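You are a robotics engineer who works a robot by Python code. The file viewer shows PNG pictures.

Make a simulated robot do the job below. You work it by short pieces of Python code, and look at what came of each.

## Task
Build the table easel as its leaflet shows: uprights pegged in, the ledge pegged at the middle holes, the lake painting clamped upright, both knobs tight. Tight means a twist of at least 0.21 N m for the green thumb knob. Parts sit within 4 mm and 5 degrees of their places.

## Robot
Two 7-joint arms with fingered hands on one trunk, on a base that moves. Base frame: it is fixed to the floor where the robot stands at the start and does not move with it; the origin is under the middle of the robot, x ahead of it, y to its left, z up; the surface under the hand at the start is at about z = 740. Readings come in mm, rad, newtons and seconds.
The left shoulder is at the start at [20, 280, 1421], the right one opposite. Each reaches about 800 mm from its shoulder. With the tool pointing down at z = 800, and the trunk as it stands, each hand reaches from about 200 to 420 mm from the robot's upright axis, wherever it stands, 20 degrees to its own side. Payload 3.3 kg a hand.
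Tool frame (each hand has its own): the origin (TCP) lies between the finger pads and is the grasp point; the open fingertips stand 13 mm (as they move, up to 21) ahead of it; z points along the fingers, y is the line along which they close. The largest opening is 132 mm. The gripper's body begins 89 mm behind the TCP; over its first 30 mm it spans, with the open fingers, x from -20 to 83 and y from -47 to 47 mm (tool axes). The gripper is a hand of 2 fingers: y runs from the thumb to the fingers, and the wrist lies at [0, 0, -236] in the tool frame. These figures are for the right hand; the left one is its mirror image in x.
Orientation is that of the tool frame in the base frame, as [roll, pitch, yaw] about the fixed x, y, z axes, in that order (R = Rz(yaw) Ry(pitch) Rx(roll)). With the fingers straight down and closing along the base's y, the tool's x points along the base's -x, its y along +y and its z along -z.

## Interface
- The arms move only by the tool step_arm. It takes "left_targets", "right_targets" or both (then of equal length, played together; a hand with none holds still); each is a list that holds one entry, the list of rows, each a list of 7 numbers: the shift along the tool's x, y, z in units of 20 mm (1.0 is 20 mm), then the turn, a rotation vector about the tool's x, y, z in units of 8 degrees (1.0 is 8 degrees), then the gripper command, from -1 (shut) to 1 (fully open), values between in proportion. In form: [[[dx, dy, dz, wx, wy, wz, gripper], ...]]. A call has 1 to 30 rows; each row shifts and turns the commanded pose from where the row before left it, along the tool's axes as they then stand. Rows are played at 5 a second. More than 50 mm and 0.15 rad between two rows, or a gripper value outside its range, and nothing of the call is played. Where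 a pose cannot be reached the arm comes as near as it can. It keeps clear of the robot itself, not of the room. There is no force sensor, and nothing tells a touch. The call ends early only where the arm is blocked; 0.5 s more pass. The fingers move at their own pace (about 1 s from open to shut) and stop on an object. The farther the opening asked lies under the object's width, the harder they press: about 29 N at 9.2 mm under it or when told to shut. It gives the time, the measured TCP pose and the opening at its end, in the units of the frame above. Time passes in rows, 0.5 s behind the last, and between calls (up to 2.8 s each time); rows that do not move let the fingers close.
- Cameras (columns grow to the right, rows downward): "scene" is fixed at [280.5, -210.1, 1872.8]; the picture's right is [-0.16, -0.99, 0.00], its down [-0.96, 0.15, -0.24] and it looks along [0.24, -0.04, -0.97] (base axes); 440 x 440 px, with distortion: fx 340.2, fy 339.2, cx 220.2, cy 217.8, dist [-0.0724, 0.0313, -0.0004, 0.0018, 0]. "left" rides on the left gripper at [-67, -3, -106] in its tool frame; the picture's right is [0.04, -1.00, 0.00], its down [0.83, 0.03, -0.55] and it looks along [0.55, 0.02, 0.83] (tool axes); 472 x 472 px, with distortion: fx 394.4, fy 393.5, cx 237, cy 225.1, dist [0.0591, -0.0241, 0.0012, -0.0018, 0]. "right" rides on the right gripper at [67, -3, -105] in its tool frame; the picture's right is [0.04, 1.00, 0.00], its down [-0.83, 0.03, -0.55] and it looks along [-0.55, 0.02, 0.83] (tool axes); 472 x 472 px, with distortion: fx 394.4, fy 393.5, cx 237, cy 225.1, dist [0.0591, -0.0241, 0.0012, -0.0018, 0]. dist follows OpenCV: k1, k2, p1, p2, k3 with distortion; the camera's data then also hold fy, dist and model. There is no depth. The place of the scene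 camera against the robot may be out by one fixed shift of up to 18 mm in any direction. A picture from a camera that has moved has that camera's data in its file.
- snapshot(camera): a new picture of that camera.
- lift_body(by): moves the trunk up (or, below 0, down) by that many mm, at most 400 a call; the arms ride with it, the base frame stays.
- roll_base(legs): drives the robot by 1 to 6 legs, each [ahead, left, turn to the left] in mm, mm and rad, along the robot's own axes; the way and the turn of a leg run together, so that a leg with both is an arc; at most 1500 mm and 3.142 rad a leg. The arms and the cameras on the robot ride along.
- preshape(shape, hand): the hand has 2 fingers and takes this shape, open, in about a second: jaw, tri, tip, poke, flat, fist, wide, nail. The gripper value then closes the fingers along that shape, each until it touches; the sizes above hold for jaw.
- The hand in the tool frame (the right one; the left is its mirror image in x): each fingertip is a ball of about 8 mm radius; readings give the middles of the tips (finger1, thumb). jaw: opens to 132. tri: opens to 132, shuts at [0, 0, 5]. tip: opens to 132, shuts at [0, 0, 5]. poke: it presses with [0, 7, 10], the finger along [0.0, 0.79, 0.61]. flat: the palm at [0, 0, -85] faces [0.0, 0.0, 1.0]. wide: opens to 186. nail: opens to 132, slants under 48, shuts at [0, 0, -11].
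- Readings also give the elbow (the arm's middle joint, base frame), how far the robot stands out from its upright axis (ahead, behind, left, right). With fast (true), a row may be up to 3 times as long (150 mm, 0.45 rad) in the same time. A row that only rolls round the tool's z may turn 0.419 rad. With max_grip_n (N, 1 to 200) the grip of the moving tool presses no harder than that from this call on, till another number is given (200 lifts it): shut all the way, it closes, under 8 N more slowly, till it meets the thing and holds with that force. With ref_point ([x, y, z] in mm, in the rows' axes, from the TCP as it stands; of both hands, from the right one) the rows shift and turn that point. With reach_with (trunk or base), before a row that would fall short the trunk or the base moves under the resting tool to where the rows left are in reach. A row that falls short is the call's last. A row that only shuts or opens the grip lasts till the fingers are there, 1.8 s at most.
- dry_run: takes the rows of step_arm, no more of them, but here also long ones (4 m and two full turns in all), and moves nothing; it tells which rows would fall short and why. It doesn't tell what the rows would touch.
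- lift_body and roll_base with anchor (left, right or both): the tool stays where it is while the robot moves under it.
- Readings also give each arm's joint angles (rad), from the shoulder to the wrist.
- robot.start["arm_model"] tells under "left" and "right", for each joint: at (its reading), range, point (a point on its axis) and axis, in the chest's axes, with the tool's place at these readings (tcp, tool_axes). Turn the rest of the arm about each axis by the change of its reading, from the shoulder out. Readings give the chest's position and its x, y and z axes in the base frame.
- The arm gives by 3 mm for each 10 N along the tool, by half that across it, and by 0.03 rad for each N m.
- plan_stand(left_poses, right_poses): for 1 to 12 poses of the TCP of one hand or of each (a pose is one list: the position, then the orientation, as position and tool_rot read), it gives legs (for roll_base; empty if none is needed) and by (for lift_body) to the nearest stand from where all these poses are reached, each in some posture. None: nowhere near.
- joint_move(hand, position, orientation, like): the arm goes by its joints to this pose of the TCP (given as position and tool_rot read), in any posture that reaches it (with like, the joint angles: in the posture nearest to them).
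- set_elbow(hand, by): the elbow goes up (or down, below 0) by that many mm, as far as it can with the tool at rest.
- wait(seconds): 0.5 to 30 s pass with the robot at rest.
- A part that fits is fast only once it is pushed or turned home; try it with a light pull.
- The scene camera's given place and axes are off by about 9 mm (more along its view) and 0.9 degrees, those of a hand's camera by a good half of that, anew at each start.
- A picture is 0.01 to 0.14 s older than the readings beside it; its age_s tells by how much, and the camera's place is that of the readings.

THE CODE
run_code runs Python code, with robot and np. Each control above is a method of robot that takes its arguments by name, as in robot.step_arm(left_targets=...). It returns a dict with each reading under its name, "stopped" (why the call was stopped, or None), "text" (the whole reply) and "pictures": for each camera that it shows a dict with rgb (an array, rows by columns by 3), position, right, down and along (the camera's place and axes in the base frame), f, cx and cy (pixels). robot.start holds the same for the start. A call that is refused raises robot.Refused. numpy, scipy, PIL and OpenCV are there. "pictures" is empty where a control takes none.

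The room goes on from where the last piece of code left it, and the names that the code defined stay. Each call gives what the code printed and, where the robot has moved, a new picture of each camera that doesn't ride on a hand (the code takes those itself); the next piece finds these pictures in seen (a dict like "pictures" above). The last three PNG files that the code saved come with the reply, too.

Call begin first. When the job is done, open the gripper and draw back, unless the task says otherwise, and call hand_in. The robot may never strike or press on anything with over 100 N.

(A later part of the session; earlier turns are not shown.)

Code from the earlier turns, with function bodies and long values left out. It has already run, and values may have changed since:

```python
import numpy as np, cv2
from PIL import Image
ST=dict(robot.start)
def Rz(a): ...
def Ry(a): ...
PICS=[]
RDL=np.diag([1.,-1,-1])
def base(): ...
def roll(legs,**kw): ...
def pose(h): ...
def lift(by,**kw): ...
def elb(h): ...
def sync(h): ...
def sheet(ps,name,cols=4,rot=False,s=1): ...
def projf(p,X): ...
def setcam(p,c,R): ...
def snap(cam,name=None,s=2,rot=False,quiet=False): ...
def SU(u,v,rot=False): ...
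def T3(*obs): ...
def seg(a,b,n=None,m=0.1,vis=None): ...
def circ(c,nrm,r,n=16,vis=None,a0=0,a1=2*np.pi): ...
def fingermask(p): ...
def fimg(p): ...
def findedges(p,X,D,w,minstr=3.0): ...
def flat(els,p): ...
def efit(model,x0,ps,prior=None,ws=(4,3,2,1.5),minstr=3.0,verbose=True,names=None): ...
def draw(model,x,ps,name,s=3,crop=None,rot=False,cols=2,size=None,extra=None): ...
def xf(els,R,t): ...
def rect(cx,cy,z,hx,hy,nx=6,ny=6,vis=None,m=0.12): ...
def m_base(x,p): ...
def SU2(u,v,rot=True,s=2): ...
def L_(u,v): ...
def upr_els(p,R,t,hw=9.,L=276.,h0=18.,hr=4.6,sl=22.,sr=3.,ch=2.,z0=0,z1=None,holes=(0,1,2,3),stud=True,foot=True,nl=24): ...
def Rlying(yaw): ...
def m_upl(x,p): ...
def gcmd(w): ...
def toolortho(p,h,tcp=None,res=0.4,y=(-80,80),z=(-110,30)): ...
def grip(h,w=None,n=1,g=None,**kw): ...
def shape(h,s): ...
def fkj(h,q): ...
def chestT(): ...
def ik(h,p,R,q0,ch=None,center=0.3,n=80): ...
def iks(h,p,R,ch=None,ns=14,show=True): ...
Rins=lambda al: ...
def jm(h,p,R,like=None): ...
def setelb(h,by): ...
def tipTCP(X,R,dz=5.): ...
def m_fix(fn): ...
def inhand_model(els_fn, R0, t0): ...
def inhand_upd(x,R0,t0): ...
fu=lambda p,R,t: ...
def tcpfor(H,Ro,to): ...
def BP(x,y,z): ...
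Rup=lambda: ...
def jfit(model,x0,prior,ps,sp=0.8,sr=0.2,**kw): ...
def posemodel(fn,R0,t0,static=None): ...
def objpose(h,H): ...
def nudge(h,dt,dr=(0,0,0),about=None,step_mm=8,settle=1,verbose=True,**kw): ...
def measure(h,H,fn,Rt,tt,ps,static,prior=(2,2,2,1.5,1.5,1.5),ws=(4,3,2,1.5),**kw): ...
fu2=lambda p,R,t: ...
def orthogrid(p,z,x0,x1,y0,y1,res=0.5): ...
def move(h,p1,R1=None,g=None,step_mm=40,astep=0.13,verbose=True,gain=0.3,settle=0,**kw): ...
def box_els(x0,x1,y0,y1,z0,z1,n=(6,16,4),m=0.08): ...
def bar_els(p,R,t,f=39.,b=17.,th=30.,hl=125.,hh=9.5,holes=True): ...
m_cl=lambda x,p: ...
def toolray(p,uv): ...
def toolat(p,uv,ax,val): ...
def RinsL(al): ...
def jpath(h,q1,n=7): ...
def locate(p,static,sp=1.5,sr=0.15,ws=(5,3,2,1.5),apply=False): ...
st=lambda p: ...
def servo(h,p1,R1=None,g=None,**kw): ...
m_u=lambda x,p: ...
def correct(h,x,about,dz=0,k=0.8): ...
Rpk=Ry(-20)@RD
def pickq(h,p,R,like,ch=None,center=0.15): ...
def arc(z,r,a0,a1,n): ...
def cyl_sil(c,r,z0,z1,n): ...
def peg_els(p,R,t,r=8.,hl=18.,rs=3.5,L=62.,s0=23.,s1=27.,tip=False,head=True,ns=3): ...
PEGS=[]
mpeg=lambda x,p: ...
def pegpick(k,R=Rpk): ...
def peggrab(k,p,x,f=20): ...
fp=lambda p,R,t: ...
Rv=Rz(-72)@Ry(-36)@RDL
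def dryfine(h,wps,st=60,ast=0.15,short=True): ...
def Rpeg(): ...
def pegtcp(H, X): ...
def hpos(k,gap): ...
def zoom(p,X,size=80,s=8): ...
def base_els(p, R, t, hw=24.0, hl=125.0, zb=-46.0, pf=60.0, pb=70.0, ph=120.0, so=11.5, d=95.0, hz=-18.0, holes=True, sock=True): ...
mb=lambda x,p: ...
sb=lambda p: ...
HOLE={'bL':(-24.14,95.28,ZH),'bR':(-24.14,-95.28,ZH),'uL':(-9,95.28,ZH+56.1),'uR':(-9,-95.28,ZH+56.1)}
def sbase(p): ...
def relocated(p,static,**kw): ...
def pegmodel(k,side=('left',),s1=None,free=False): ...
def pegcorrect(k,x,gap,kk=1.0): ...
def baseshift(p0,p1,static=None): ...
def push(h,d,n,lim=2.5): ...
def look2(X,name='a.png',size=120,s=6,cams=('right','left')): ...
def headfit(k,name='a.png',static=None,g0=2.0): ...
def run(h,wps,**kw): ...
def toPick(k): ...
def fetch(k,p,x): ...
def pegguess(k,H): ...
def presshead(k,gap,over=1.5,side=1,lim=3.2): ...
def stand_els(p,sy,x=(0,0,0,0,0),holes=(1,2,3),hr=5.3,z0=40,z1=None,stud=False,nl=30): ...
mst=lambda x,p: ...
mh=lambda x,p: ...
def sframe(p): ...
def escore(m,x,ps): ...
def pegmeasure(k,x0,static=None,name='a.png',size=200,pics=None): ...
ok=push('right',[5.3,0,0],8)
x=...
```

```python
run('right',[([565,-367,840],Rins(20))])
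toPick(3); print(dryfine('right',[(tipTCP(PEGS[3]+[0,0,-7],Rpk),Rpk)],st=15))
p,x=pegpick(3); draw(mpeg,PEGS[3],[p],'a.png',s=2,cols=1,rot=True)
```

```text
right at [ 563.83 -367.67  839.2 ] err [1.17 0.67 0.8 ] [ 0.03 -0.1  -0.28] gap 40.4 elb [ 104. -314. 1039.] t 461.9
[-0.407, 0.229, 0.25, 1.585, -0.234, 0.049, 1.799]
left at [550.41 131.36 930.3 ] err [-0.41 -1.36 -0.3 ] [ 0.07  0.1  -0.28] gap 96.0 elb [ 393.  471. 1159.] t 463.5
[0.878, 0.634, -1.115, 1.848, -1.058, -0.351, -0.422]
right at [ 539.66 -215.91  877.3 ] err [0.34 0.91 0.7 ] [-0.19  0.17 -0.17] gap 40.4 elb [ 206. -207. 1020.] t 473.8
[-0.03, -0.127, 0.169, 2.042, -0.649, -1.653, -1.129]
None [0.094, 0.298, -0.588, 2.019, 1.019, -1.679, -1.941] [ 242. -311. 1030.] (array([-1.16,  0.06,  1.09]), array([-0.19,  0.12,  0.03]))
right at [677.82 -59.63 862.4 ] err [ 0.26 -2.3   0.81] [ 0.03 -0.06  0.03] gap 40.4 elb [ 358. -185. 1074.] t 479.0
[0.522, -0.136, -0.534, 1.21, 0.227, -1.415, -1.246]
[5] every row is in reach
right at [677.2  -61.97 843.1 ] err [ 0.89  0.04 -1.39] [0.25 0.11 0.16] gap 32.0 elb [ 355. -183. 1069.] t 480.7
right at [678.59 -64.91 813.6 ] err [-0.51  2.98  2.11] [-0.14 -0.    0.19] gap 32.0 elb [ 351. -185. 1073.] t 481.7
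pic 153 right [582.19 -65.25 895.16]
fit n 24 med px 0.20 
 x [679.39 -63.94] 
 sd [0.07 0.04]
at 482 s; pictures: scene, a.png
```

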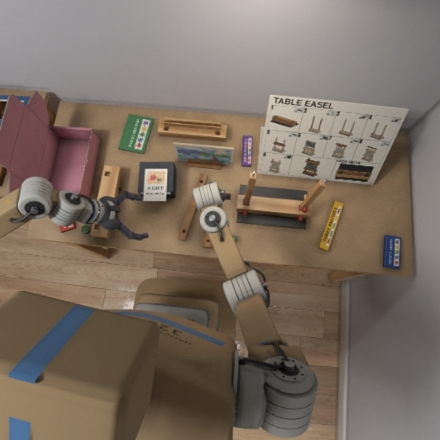

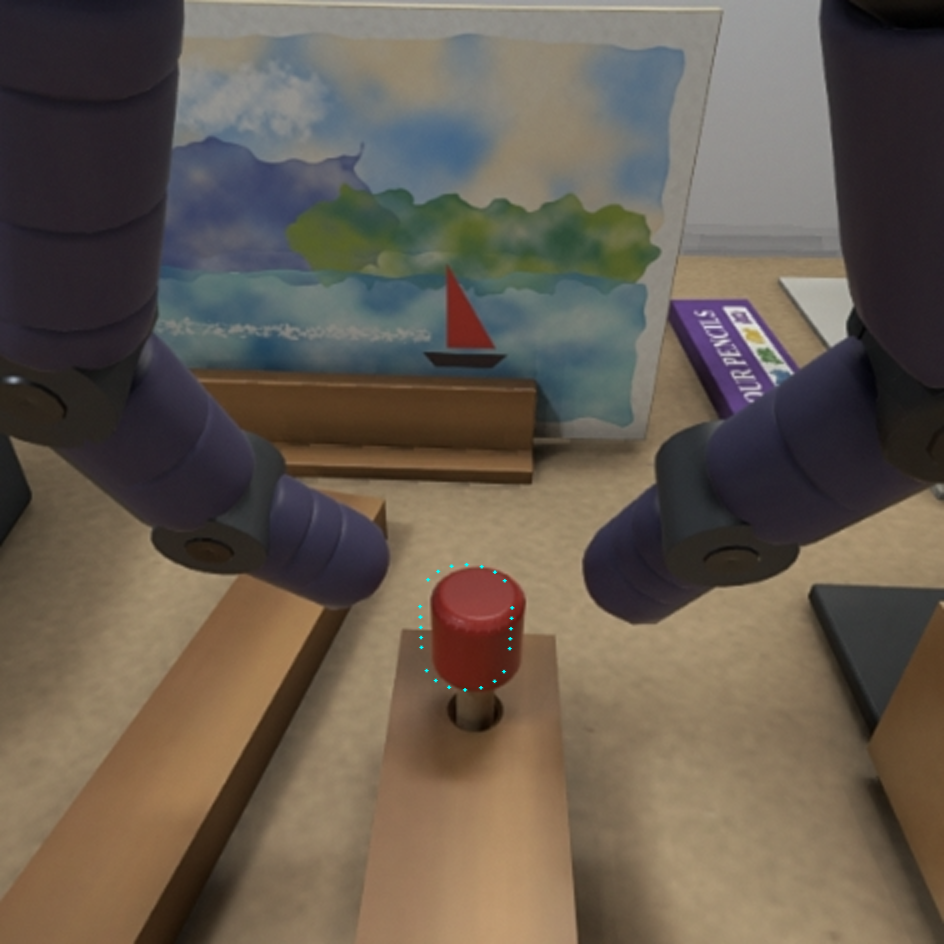

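```python
HP=fetch(3,p,x)
pP,RP=pegtcp(HP,hpos('uL',18)); print(pP); print(dryfine('right',[(pP+[-15,0,5],RP),(pP,RP),(pP+[64,0,0],RP)],st=20))
move('right',pP+[-15,0,5],RP,step_mm=30,gain=0.4); servo('right',pP,RP,step_mm=15)
Pv4=np.array([590,-25,865.])
run('left',[(Pv4+[0,30,10],Rv),(Pv4,Rv)],step_mm=30,settle=1)
x0=pegguess('uL',HP); print(x0); x=pegmeasure('uL',x0,sframe)
```

```text
d [ -0.78   0.46 -11.79]
right gap 13.5 [[0.3, 13.9, 3.7], [0.2, -11.0, 4.4]] pos [678.08 -62.98 803.2 ]
pic 154 right [581.68 -63.73 884.76]
right at [678.85 -62.36 847.6 ] err [-1.39 -0.    0.69] [-0.21 -0.   -0.02] gap 13.5 elb [ 351. -186. 1072.] t 485.7
pic 155 right [582.44 -63.12 929.16]
fit n 28 med px 0.17 
 x [ 0.76  1.38  0.19  1.71 -0.47 -0.69] 
 sd [0.22 0.08 0.39 0.69 0.9  1.88]
right at [ 541.16 -213.76  875.8 ] err [-1.16 -1.24  2.2 ] [ 0.14 -0.06 -0.05] gap 13.4 elb [ 205. -266. 1018.] t 489.7
[-0.04, 0.117, -0.225, 2.053, 0.213, -1.644, -1.531]
None [0.15, 0.342, -0.684, 2.002, 1.155, -1.705, -1.981] [ 254. -321. 1037.] (array([-0.81, -0.87,  1.84]), array([ 0.15, -0.04, -0.13]))
right at [ 559.25 -229.77  834.9 ] err [ 0.75 -0.23  0.1 ] [ 0.05 -0.04 -0.05] gap 13.7 elb [  93. -227. 1036.] t 499.8
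[-0.44, -0.049, 0.028, 1.674, -0.031, -0.003, 1.524]
[ 584.93 -175.28  831.39]
[3, 4, 8] every row is in reach
right at [ 569.94 -174.71  837.8 ] err [-0.01 -0.58 -1.41] [ 0.02  0.12 -0.19] gap 13.7 elb [ 102. -189. 1034.] t 501.3
right at [ 585.78 -176.73  832.2 ] err [-0.85  1.44 -0.81] [0.02 0.06 0.21] gap 13.7 elb [ 120. -189. 1030.] t 502.8
left at [588.35 -25.56 865.9 ] err [ 1.65  0.56 -0.9 ] [ 0.28 -0.18  0.02] gap 96.0 elb [ 424.  318. 1131.] t 505.3
[0.904, 0.082, -1.271, 1.171, -0.822, -0.391, -0.658]
[-18.42  -1.68   0.67  -0.06  -0.27]
cam shifts [ 1.25  0.21 -0.39] [ 0.8   1.47 -0.01]
6.82 [-17.42  -2.42   1.54  -1.19  -1.41]
6.82 [-17.4   -2.42   1.56  -1.25  -1.41]
6.81 [-17.37  -2.42   1.57  -1.3   -1.41]
at 505 s; pictures: scene, b.png, a.png
```

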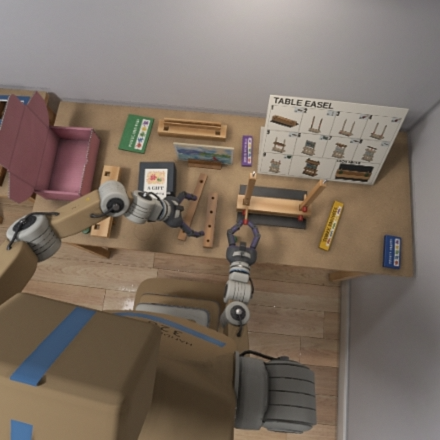

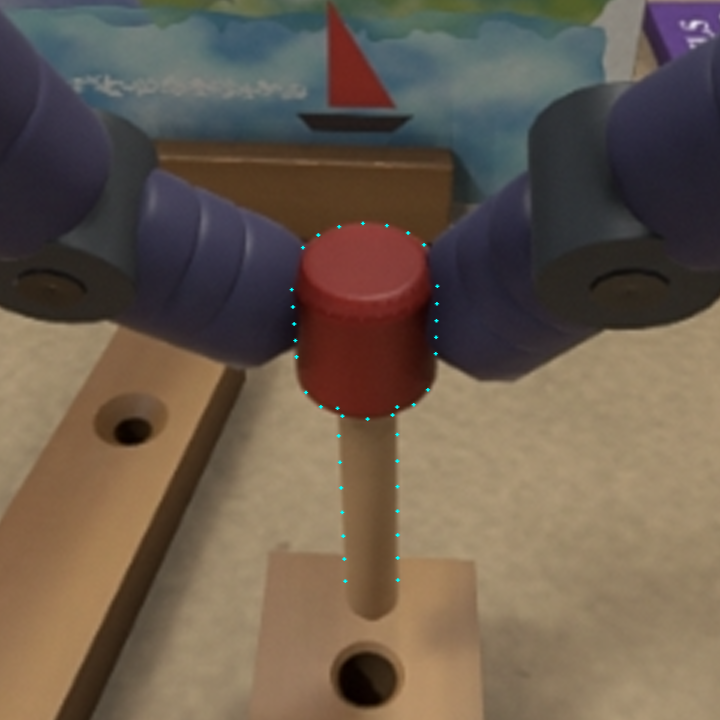

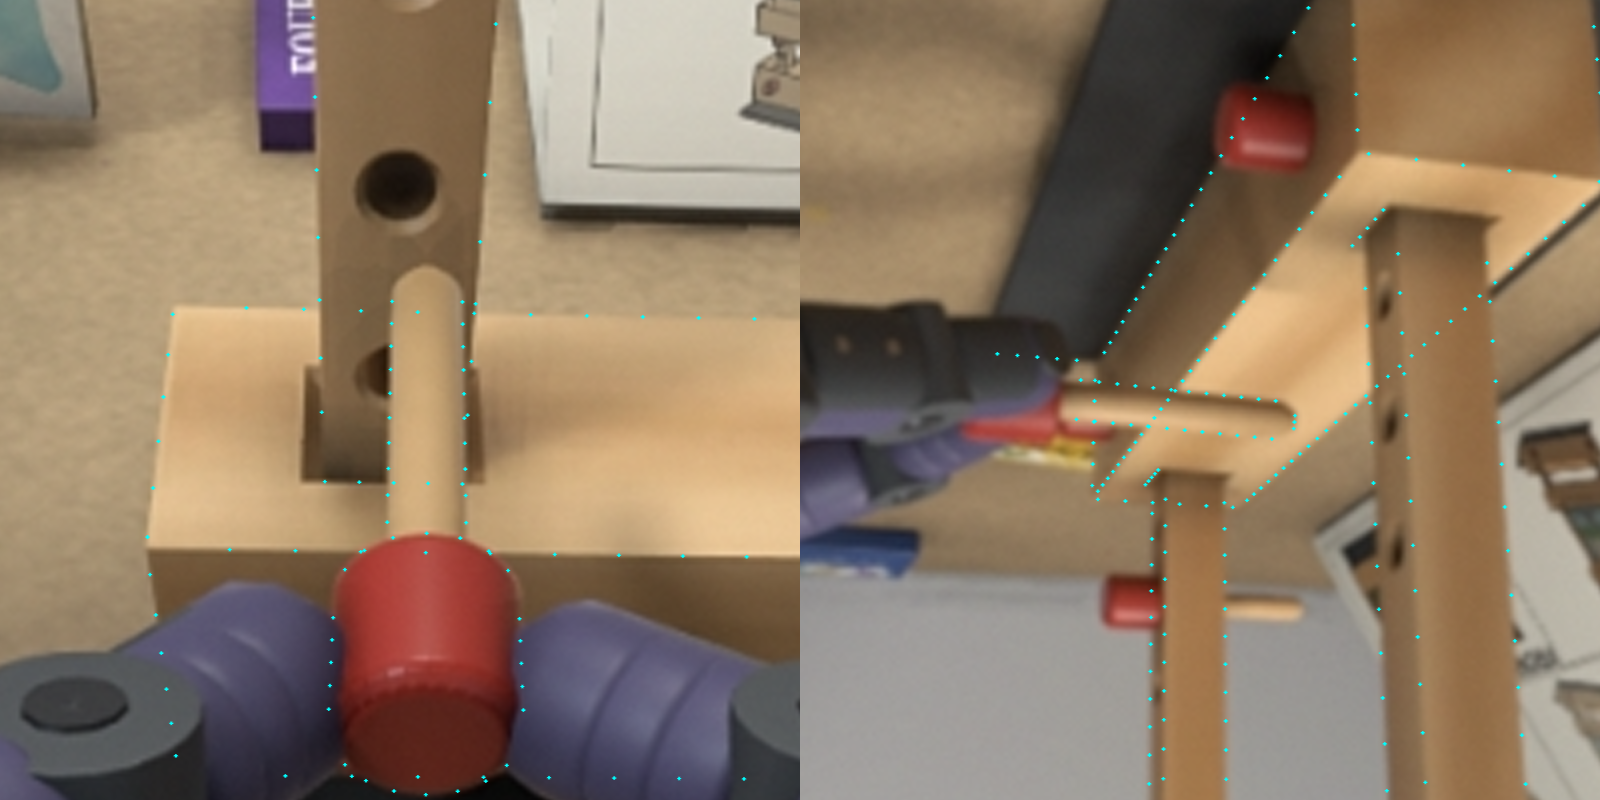

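```python
pegcorrect('uL',x,4,0.9); x=pegmeasure('uL',[-4,0,0,0,0],sframe)
```

```text
cam shifts [1.09 0.65 0.8 ] [ 0.8   1.45 -0.08]
6.30 [-4.86  0.04  0.17  0.24 -0.03]
6.30 [-4.83  0.04  0.17  0.22 -0.01]
6.26 [-4.75  0.04  0.21  0.08 -0.01]
at 507 s; pictures: scene, a.png
```

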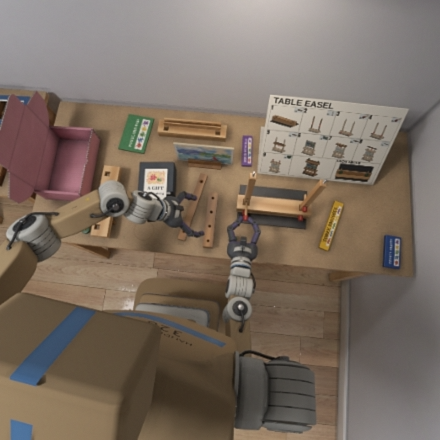

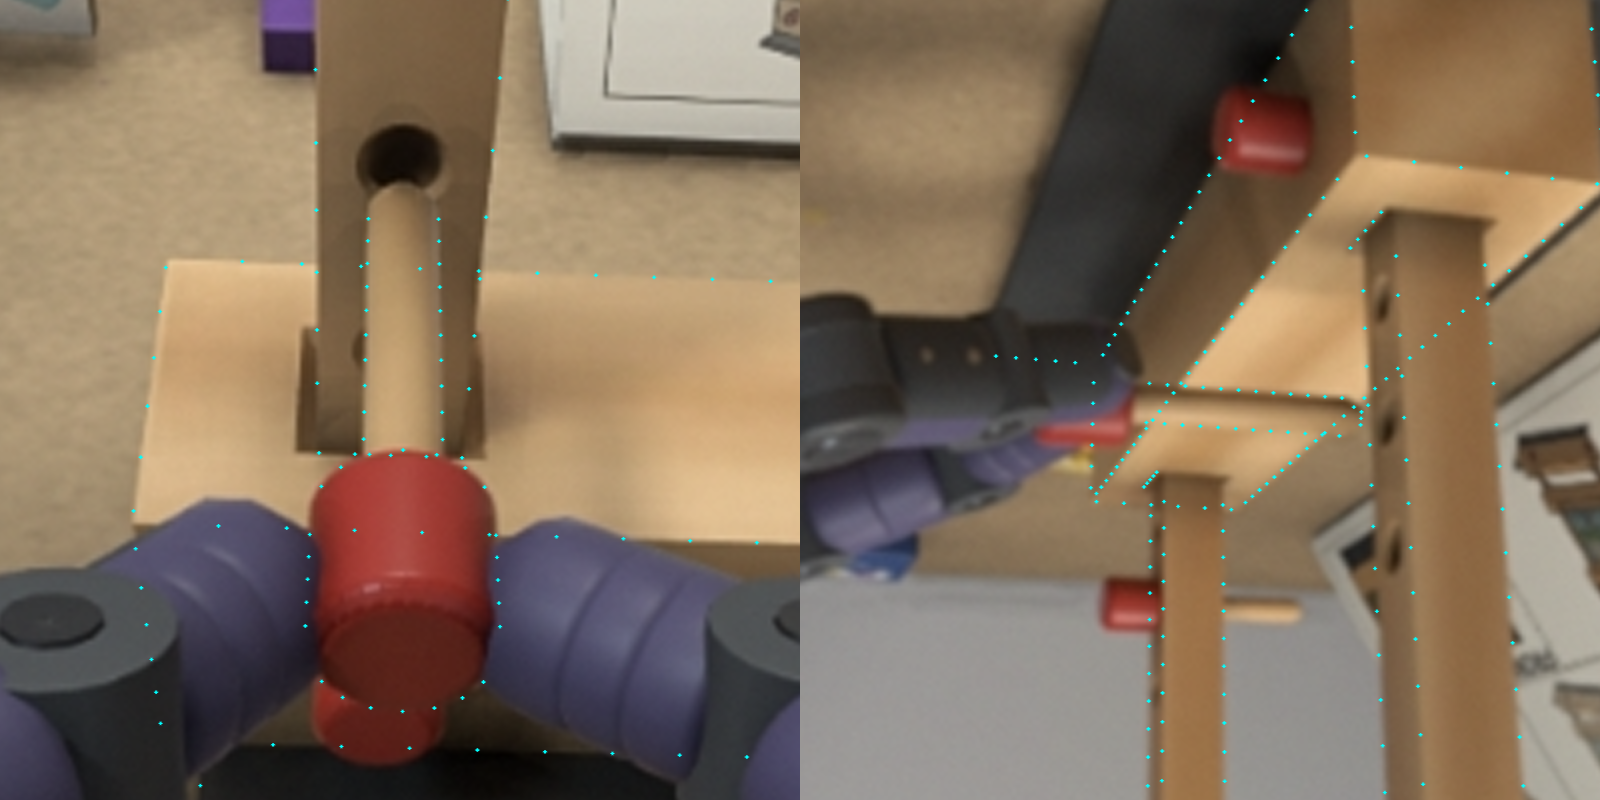

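```python
pegcorrect('uL',x,1,0.5)
ok=push('right',[5.2,0,0],8); print(ok)
if ok:
    grip('right',34,4); nudge('right',[-24,0,0]); x=headfit('uL',static=sframe,g0=3,name='b.png')
    presshead('uL',x[0],over=1.5,lim=2.5); x=headfit('uL',static=sframe,g0=0.5)
else: look2(BP(*HOLE['uL'])+[-15,0,0])
```

```text
pos [ 605.87 -175.25  829.1 ] lag [1.64 0.51 1.97] gap 13.6
pos [ 612.86 -175.88  830.9 ] lag [-0.15  1.15  0.17] gap 13.6
pos [ 616.43 -176.08  830.6 ] lag [1.48 1.34 0.47] gap 13.6
pos [ 621.87 -174.74  831.  ] lag [1.24 0.01 0.07] gap 13.6
pos [ 627.58 -175.2   830.6 ] lag [0.74 0.47 0.47] gap 13.6
pos [ 632.56 -176.47  830.4 ] lag [0.95 1.73 0.67] gap 13.6
pos [ 638.   -176.69  830.9 ] lag [0.71 1.95 0.17] gap 13.6
pos [ 642.58 -176.41  831.9 ] lag [ 1.33  1.67 -0.83] gap 13.6
True
right gap 35.8 [[-0.5, 24.9, 4.3], [0.6, -24.9, 3.8]] pos [ 642.51 -176.53  831.9 ]
right at [ 619.76 -176.54  829.9 ] err [0.15 1.81 1.17] [ 0.11 -0.32  0.17] gap 35.8 elb [ 150. -188. 1026.] t 516.6
cam shifts [0.76 1.15 0.99] [ 0.87  1.46 -0.24]
fit n 48 med px 0.24 
 x [ 3.2  -0.44 -0.86 -1.67  0.8 ] 
 sd [0.09 0.08 0.12 0.76 0.54]
gap under head 3.1977649795769465
right gap 0.0 [[0.6, 7.4, 5.4], [0.2, -4.9, 3.4]] pos [ 616.64 -170.23  833.6 ]
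right at [ 624.81 -169.83  834.1 ] err [ 0.6   0.66 -0.02] [ 0.01 -0.16  0.13] gap 0.0 elb [ 154. -193. 1023.] t 520.4
pos [ 626.25 -170.17  833.7 ] lag [0.5  0.87 0.38] gap 0.0
pos [ 627.45 -169.24  833.9 ] lag [ 0.75 -0.07  0.18] gap 0.0
pos [ 628.85 -169.07  831.5 ] lag [ 0.79 -0.23  2.58] gap 0.0
pos [ 631.65 -171.44  833.4 ] lag [-0.56  2.13  0.68] gap 0.0
pos [ 631.87 -171.48  833.2 ] lag [0.67 2.18 0.88] gap 0.0
pos [ 631.92 -170.12  832.9 ] lag [2.07 0.82 1.18] gap 0.0
right gap 39.7 [[0.3, 27.5, 4.5], [0.5, -28.1, 3.4]] pos [ 610.17 -179.39  834.9 ]
cam shifts [-0.45  1.45 -0.38] [ 1.03  1.64 -0.14]
fit n 48 med px 0.38 
 x [-0.18  0.15 -0.47 -0.22 -0.65] 
 sd [0.1  0.1  0.12 0.72 0.59]
gap under head -0.1750272036738392
at 527 s; pictures: scene, b.png, a.png
```

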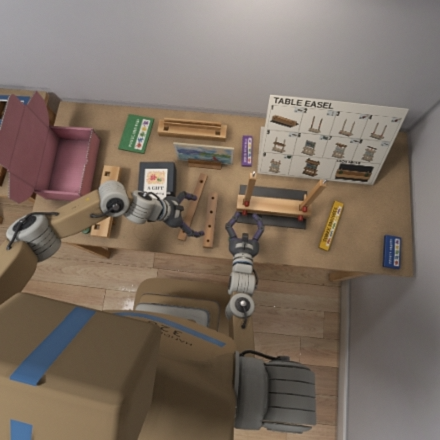

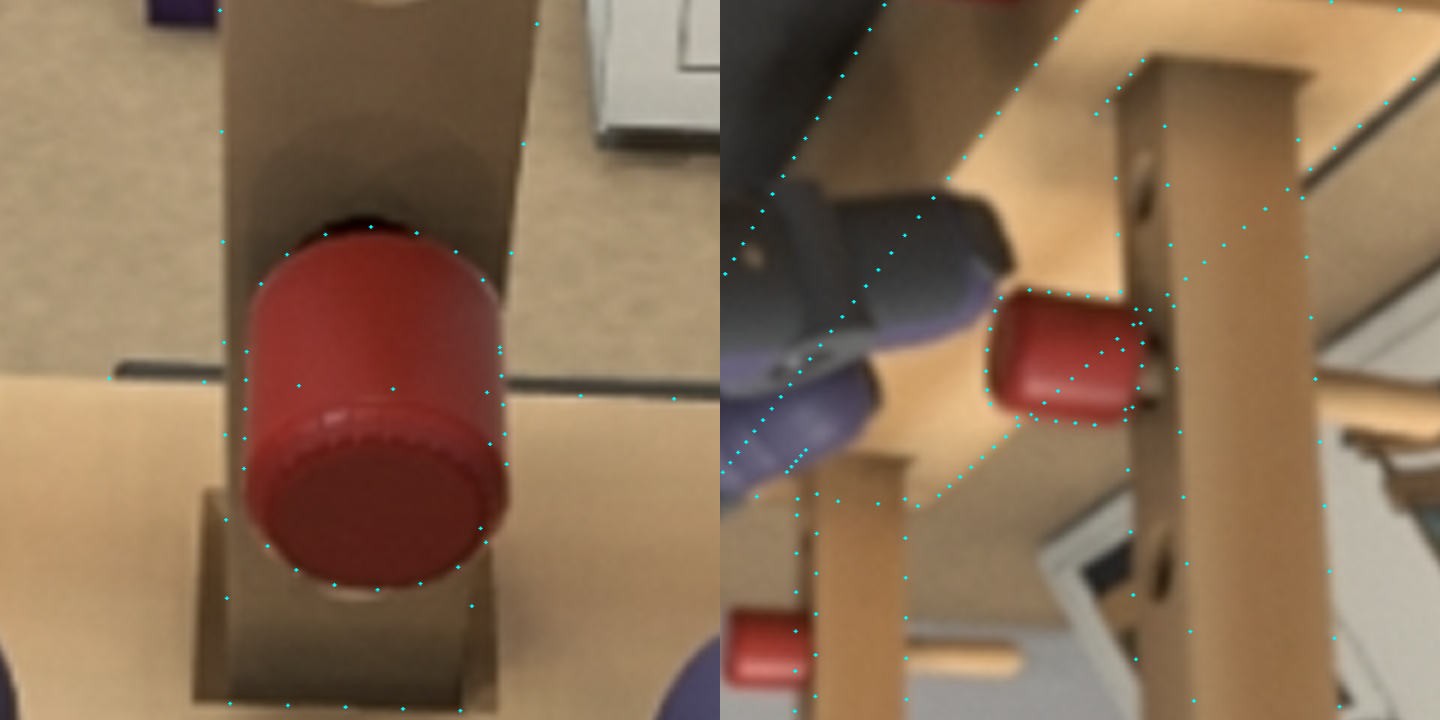

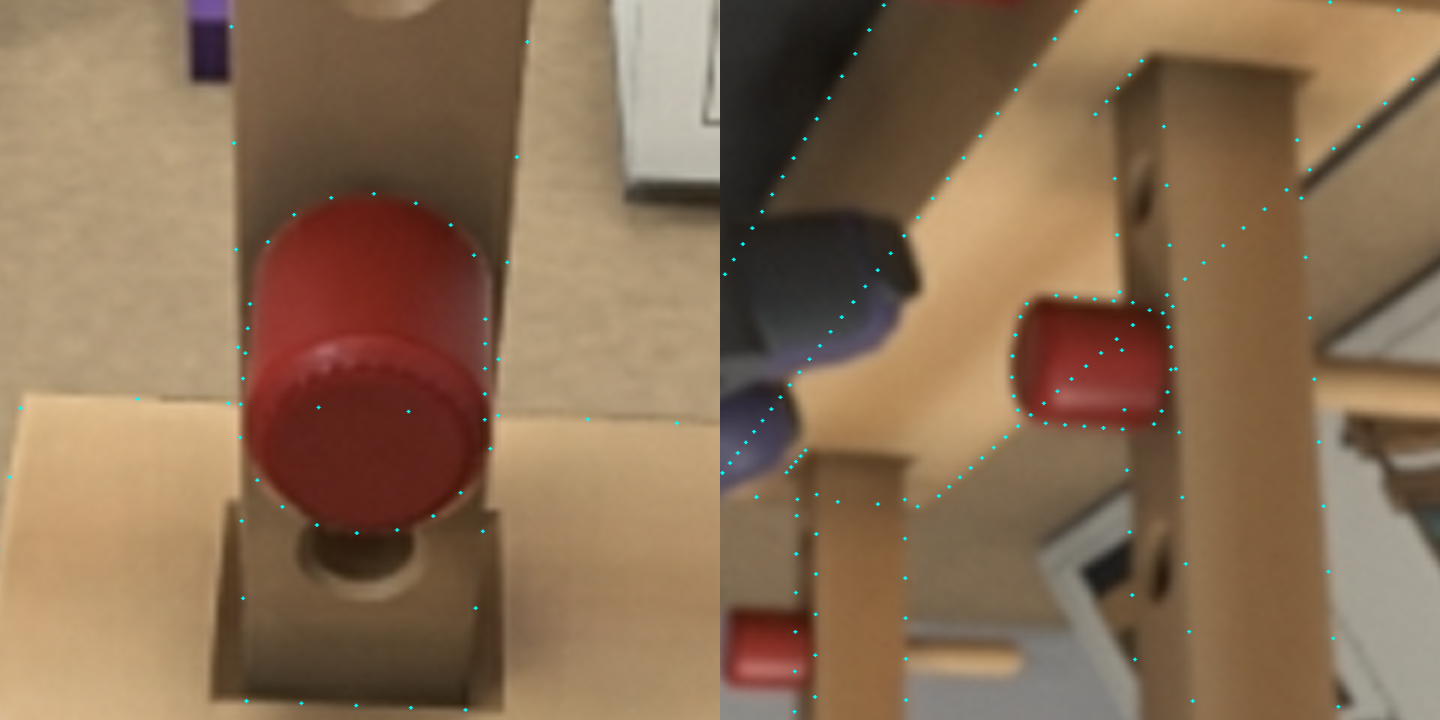

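```python
run('right',[([560,-190,850],Rins(20)),([500,-300,900],Rins(25))])
Rs=Rz(-100)@Ry(-50)@RDL
run('left',[([550,130,930],Rv),([420,300,900],Rs)],g=1.0,settle=2); s1=snap('left')
print(base(),chestT()[0])
im=cv2.resize(s1['rgb'],None,fx=2,fy=2,interpolation=cv2.INTER_CUBIC)[::-1,::-1].copy()
by=base()[0]
for dx in (100,150,200):
    for z in range(600,1150,50):
        u=projf(s1,[by[0]+dx,by[1],z])[0]; u=((471-u)*2).astype(int); cv2.circle(im,tuple(u),2,(0,255,255),-1); cv2.putText(im,f'{dx},{z}',tuple(u+3),0,0.35,(255,255,0),1)
Image.fromarray(im).save('a.png')
```

```text
right at [ 501.32 -302.17  898.9 ] err [-1.32  2.17  1.1 ] [-0.16  0.15 -0.07] gap 39.8 elb [  25. -292. 1077.] t 528.7
[-0.712, 0.162, 0.145, 2.098, -0.099, -0.244, 1.792]
left at [421.12 300.85 900.1 ] err [-1.12 -0.85 -0.1 ] [-0.05 -0.09  0.08] gap 131.6 elb [ 286.  577. 1203.] t 532.8
[0.627, 1.157, -1.121, 1.707, -0.984, 0.464, -1.358]
pic 164 left [446.72 420.28 922.96]
(array([174.34,  38.93]), np.float64(-0.03960689388832073)) [ 172.49   41.64 1309.6 ]
at 533 s; pictures: scene, a.png
```

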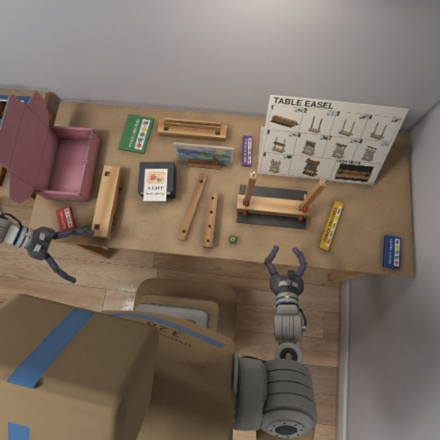

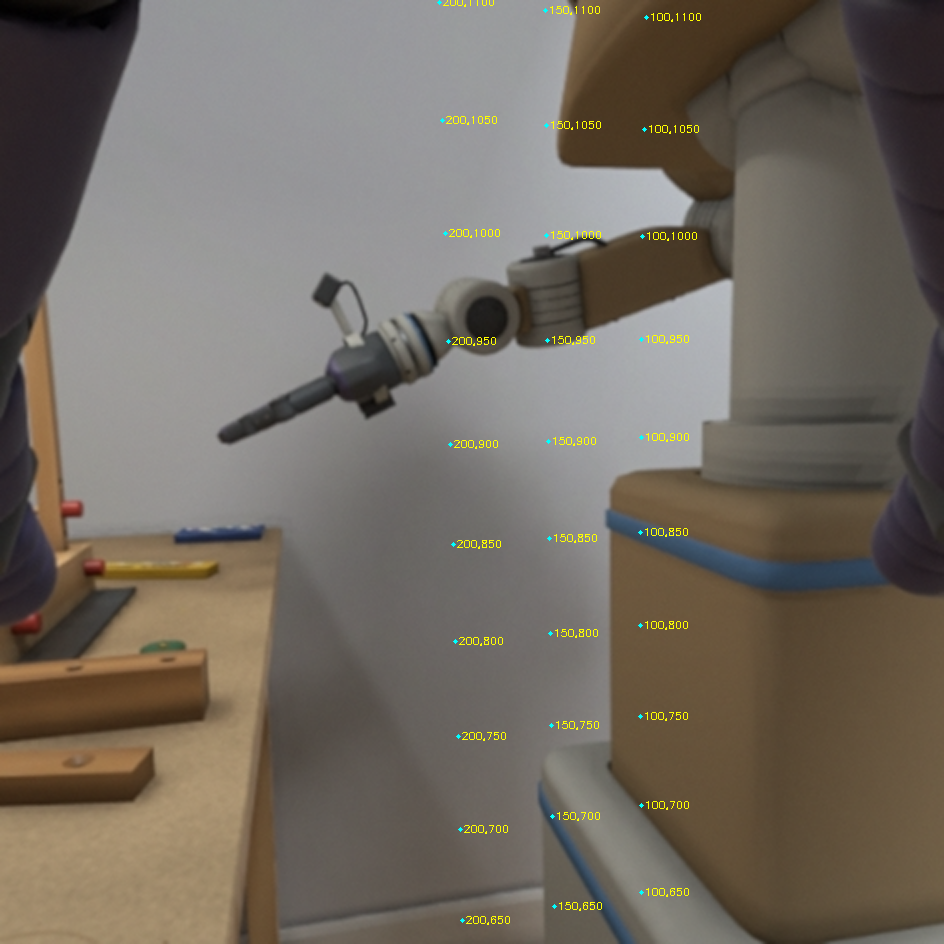

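```python
for sgn in (90,-90):
    Rp=Ry(-10)@Rz(sgn)@RDL; print('camera side at pick',-Rp[:,0])
    print(' pick'); iks('left',[920,55,762],Rp,(340,-225,1120)); print(' above'); iks('left',[900,55,930],Rp,(340,-225,1200))
    Rq=Rz(180)@Rp
    for ch,X in [((260,-380,1470),[660,-272,1095]),((260,-380,1380),[660,-272,860])]:
        print(' place',ch,X); iks('left',X,Rq,ch)
```

```text
camera side at pick [-0. -1. -0.]
 pick
  q [ 0.98  0.04  0.02  0.75 -0.37 -1.55  0.33] margin 0.44 elbow [613.  69. 982.]
  q [ 0.98 -0.05 -0.03  0.73  0.42 -1.54 -0.36] margin 0.35 elbow [614.  42. 984.]
  q [ 1.55  0.04 -2.51  0.44 -0.84  0.7   2.35] margin 0.05 elbow [ 647.   51. 1093.]
 above
  q [ 1.79  0.21 -2.19  0.79 -1.15  0.45  2.23] margin 0.31 elbow [ 642.   94. 1250.]
  q [ 1.75 -0.21  2.06  0.7   1.25  0.37 -2.12] margin 0.19 elbow [ 643.   20. 1241.]
  q [ 1.21 -0.07 -0.29  0.59  1.35 -1.79 -1.13] margin 0.12 elbow [ 637.   29. 1126.]
  q [ 0.96 -0.01  0.02  1.12 -0.07 -1.9   0.05] margin 0.10 elbow [ 610.   55. 1057.]
  q [ 1.01  0.03 -0.25  1.03  0.65 -1.91 -0.47] margin 0.09 elbow [ 617.   59. 1069.]
  q [ 1.44  0.17 -0.39  0.28 -1.46 -1.15  1.41] margin 0.00 elbow [ 645.   96. 1190.]
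 place (260, -380, 1470) [660, -272, 1095]
  q [ 1.65 -0.08 -2.19  1.08 -1.11  0.52 -0.37] margin 0.32 elbow [ 564. -144. 1478.]
 place (260, -380, 1380) [660, -272, 860]
  q [ 0.76 -0.19 -0.26  0.5  -0.7  -1.41 -2.14] margin 0.21 elbow [ 492. -160. 1194.]
  q [ 1.18 -0.35  2.53  0.37  0.79  0.79  1.11] margin 0.04 elbow [ 524. -184. 1253.]
camera side at pick [-0.  1. -0.]
 pick
  q [ 1.09  0.1  -0.06  0.54 -0.76 -1.42 -2.44] margin 0.51 elbow [ 626.   85. 1012.]
  q [ 1.07 -0.1   0.03  0.58  0.72 -1.44  2.49] margin 0.30 elbow [ 623.   29. 1006.]
  q [ 1.55 -0.04  2.51  0.43  0.85  0.7   0.81] margin 0.06 elbow [ 647.   62. 1092.]
  q [ 1.56  0.04 -2.52  0.46 -0.83  0.69 -0.78] margin 0.04 elbow [ 647.   52. 1095.]
 above
  q [ 1.8   0.21 -2.21  0.8  -1.13  0.47 -0.89] margin 0.33 elbow [ 641.   94. 1252.]
  q [ 1.8  -0.21  2.21  0.8   1.13  0.47  0.9 ] margin 0.19 elbow [ 641.   17. 1252.]
  q [ 1.22 -0.07 -0.28  0.58  1.35 -1.78  2.  ] margin 0.11 elbow [ 637.   28. 1128.]
  q [ 1.04  0.03 -0.3   0.97  0.81 -1.92  2.54] margin 0.09 elbow [ 620.   57. 1076.]
  q [ 1.04 -0.04  0.3   0.97 -0.82 -1.92 -2.52] margin 0.09 elbow [ 621.   55. 1077.]
 place (260, -380, 1470) [660, -272, 1095]
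  q [ 1.61 -0.07 -2.09  1.03 -1.21  0.46  2.7 ] margin 0.26 elbow [ 565. -143. 1468.]
 place (260, -380, 1380) [660, -272, 860]
  q [ 0.73 -0.19 -0.24  0.55 -0.64 -1.45  0.94] margin 0.21 elbow [ 486. -161. 1187.]
  q [ 0.61 -0.28 -0.26  0.73  0.2  -1.55  0.18] margin 0.12 elbow [ 458. -186. 1169.]
  q [ 1.17 -0.35  2.53  0.36  0.8   0.79 -2.03] margin 0.04 elbow [ 524. -183. 1252.]
at 533 s; pictures: none, as the robot has not moved
```

```python
c=chestT()[0]
RPARK=np.array([350,-310,-255.])
print(dryfine('right',[(c+RPARK,Rins(0))]))
run('right',[(c+RPARK,Rins(0))],g=gcmd(40))
Rp=Ry(-12)@Rz(90)@RDL
Pl=np.array([540,300,900.])
Rp0=Ry(-30)@Rz(90)@RDL
q=pickq('left',Pl,Rp0,[0.1,0.15,0,1.9,0,-1.5,0.1]); o=jpath('left',q); print(ST['stands out'])
```

```text
[3] every row is in reach
right at [ 520.8  -267.85 1053.2 ] err [ 1.69 -0.51  1.4 ] [ 0.3  -0.25  0.25] gap 39.8 elb [  13. -257. 1078.] t 534.7
[-0.744, 0.056, 0.105, 2.334, -0.037, -0.017, 1.681]
q [-0.14  0.16 -0.21  2.17  0.06 -1.48  0.2 ] err 0.0 margin 0.34 elbow [ 173.  365. 1020.]
tcp / wrist / elbow
 [[ 417.  301.  903.  448.  479. 1055.  279.  580. 1202.]
 [ 482.  230.  891.  459.  406. 1047.  287.  554. 1159.]
 [ 547.  178.  911.  460.  345. 1052.  282.  524. 1118.]
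 [ 602.  167.  941.  456.  303. 1068.  266.  488. 1081.]
 [ 628.  201.  955.  449.  283. 1086.  241.  449. 1051.]
 [ 610.  256.  939.  439.  283. 1100.  209.  408. 1030.]
 [ 540.  300.  900.  422.  300. 1105.  173.  365. 1020.]]
[367.0, 304.0, 606.0, 374.0]
at 535 s; pictures: scene
```

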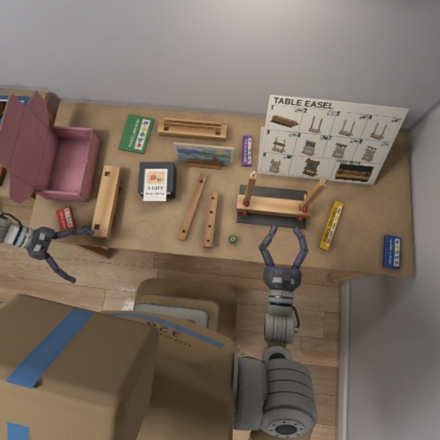

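```python
jm('left',Pl,Rp0,q)
roll([[0,-262,0]]); sync('left');sync('right'); print(pose('left')[0],pose('right')[0],elb('right'))
roll([[110,0,0]]); sync('left');sync('right'); print(pose('left')[0],pose('right')[0],elb('right'))
```

```text
left jm None (array([ 1.  ,  2.55, -0.6 ]), array([0.34, 0.11, 0.08])) [-0.162, 0.152, -0.208, 2.192, 0.127, -1.484, 0.129] [ 168.  361. 1022.]
base T (array([ 174.05, -223.04]), np.float64(0.1322804446509256)) stands out [447.0, 304.0, 377.0, 376.0]
[539.37  34.94 900.2 ] [ 522.52 -533.11 1051.7 ] [  15.98 -523.59 1077.1 ]
base T (array([ 282.36, -223.9 ]), np.float64(0.2468720036770904)) stands out [448.0, 307.0, 377.0, 375.0]
[651.07  34.56 900.5 ] [ 633.87 -532.96 1052.9 ] [ 125.66 -523.36 1077.7 ]
at 541 s; pictures: scene
```

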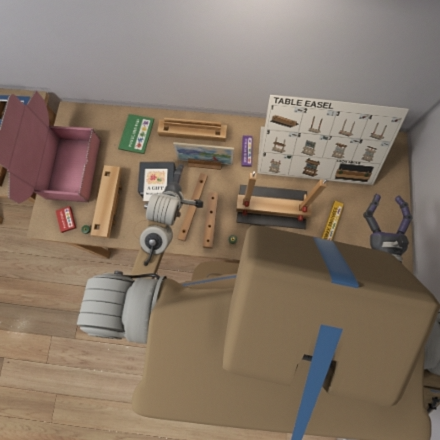

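```python
run('left',[([660,40,950],Ry(-35)@Rz(90)@RDL)],g=gcmd(100))
roll([[55,0,0]]); sync('left');sync('right')
lift(-60,anchor='left'); sync('left');sync('right')
Ra=Ry(-30)@Rz(90)@RDL
print(dryfine('left',[([880,-10,940],Ra)]))
run('left',[([880,-10,940],Ra)],settle=1); L1=snap('left')
Rb=Ry(-25)@Rz(90)@Ry(15)@RDL; print(dryfine('left',[([900,60,930],Rb)]))
sheet([L1],'a.png',cols=1,s=2)
```

```text
left at [660.5   42.33 948.2 ] err [-0.5  -2.33  1.8 ] [-0.17  0.1   0.14] gap 98.8 elb [ 288.  108. 1023.] t 542.9
[-0.129, 0.197, -0.213, 2.313, 0.122, -1.545, 0.161]
base T (array([ 336.96, -227.37]), np.float64(-0.15419845291448553)) stands out [436.0, 301.0, 390.0, 375.0]
chest [ 341.62 -222.31 1249.2 ] L [715.18  43.64 948.1 ] R [ 688.78 -532.52  994.  ]
[3] every row is in reach
left at [878.54 -12.5  941.8 ] err [ 1.46  2.5  -1.8 ] [-0.29 -0.12 -0.37] gap 99.1 elb [ 535.   51. 1013.] t 547.3
[0.557, 0.009, -0.278, 1.67, 0.087, -1.686, 0.188]
pic 165 left [ 821.35  -74.34 1033.15]
[2] every row is in reach
at 547 s; pictures: scene, a.png
```

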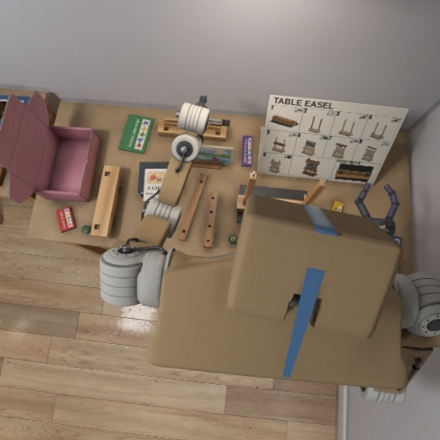

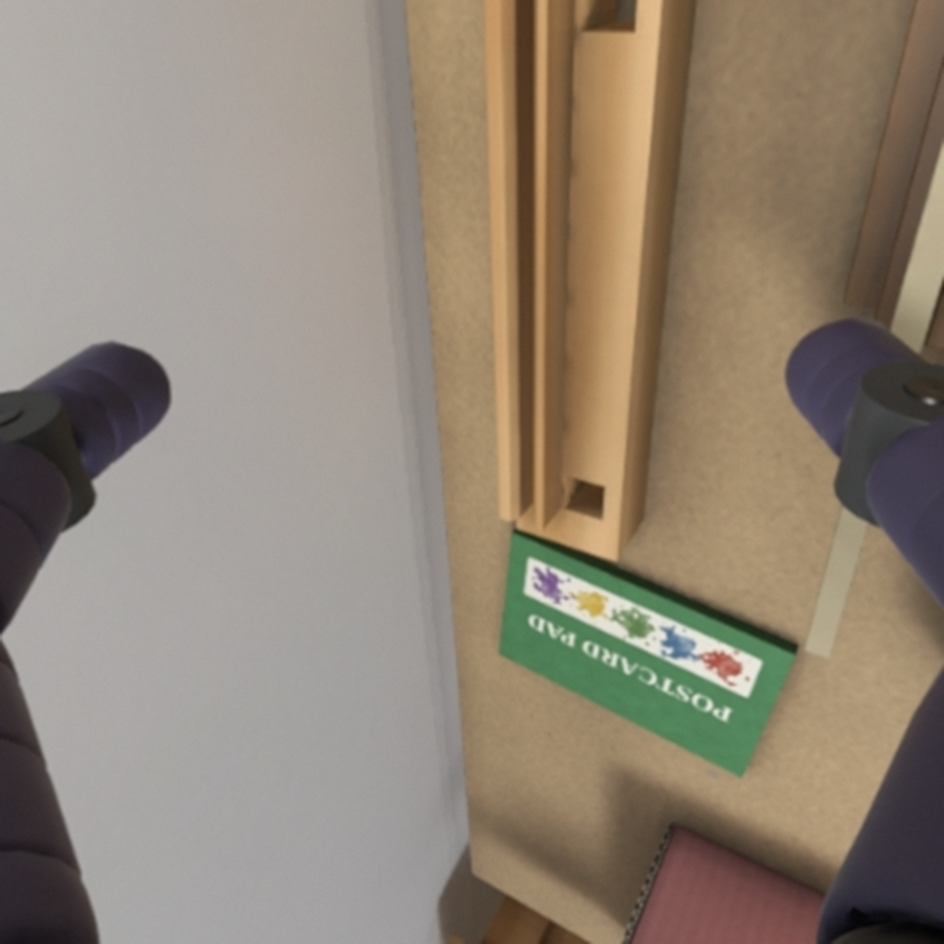

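```python
run('left',[([895,60,935],Rb)],g=gcmd(76),settle=2); L2=snap('left')
Rc_=Ry(-22)@Rz(90)@Ry(25)@RDL
t=dryfine('left',[([895,-30,935],Rc_)]); print(t)
if 'every' in t: run('left',[([895,-30,935],Rc_)],settle=1)
L3=snap('left')
Rd_=Ry(-22)@Rz(90)@RDL
run('left',[([905,60,905],Rd_)],settle=1); L4=snap('left')
sheet([L2,L3,L4],'a.png',cols=2,s=2)
```

```text
left at [894.79  60.27 934.5 ] err [ 0.21 -0.27  0.5 ] [-0.2   0.13  0.13] gap 75.5 elb [ 564.   22. 1042.] t 549.1
[0.709, -0.161, 0.421, 1.463, -0.023, -1.733, -0.351]
pic 166 left [ 839.79   29.08 1041.46]
[2] every row is in reach
left at [892.84 -29.82 935.1 ] err [ 2.16 -0.18 -0.1 ] [ 0.19 -0.02 -0.2 ] gap 75.7 elb [ 573.  -10. 1059.] t 551.5
[0.763, -0.265, 0.293, 1.349, 0.529, -1.745, -0.707]
pic 167 left [ 842.57  -39.2  1048.35]
left at [907.03  58.95 904.7 ] err [-2.03  1.05  0.3 ] [-0.23 -0.08  0.31] gap 75.7 elb [ 569.   49. 1048.] t 553.4
[0.719, -0.019, -0.145, 1.286, 0.684, -1.614, -0.55]
pic 168 left [ 862.36   -2.21 1003.2 ]
at 553 s; pictures: scene, a.png
```

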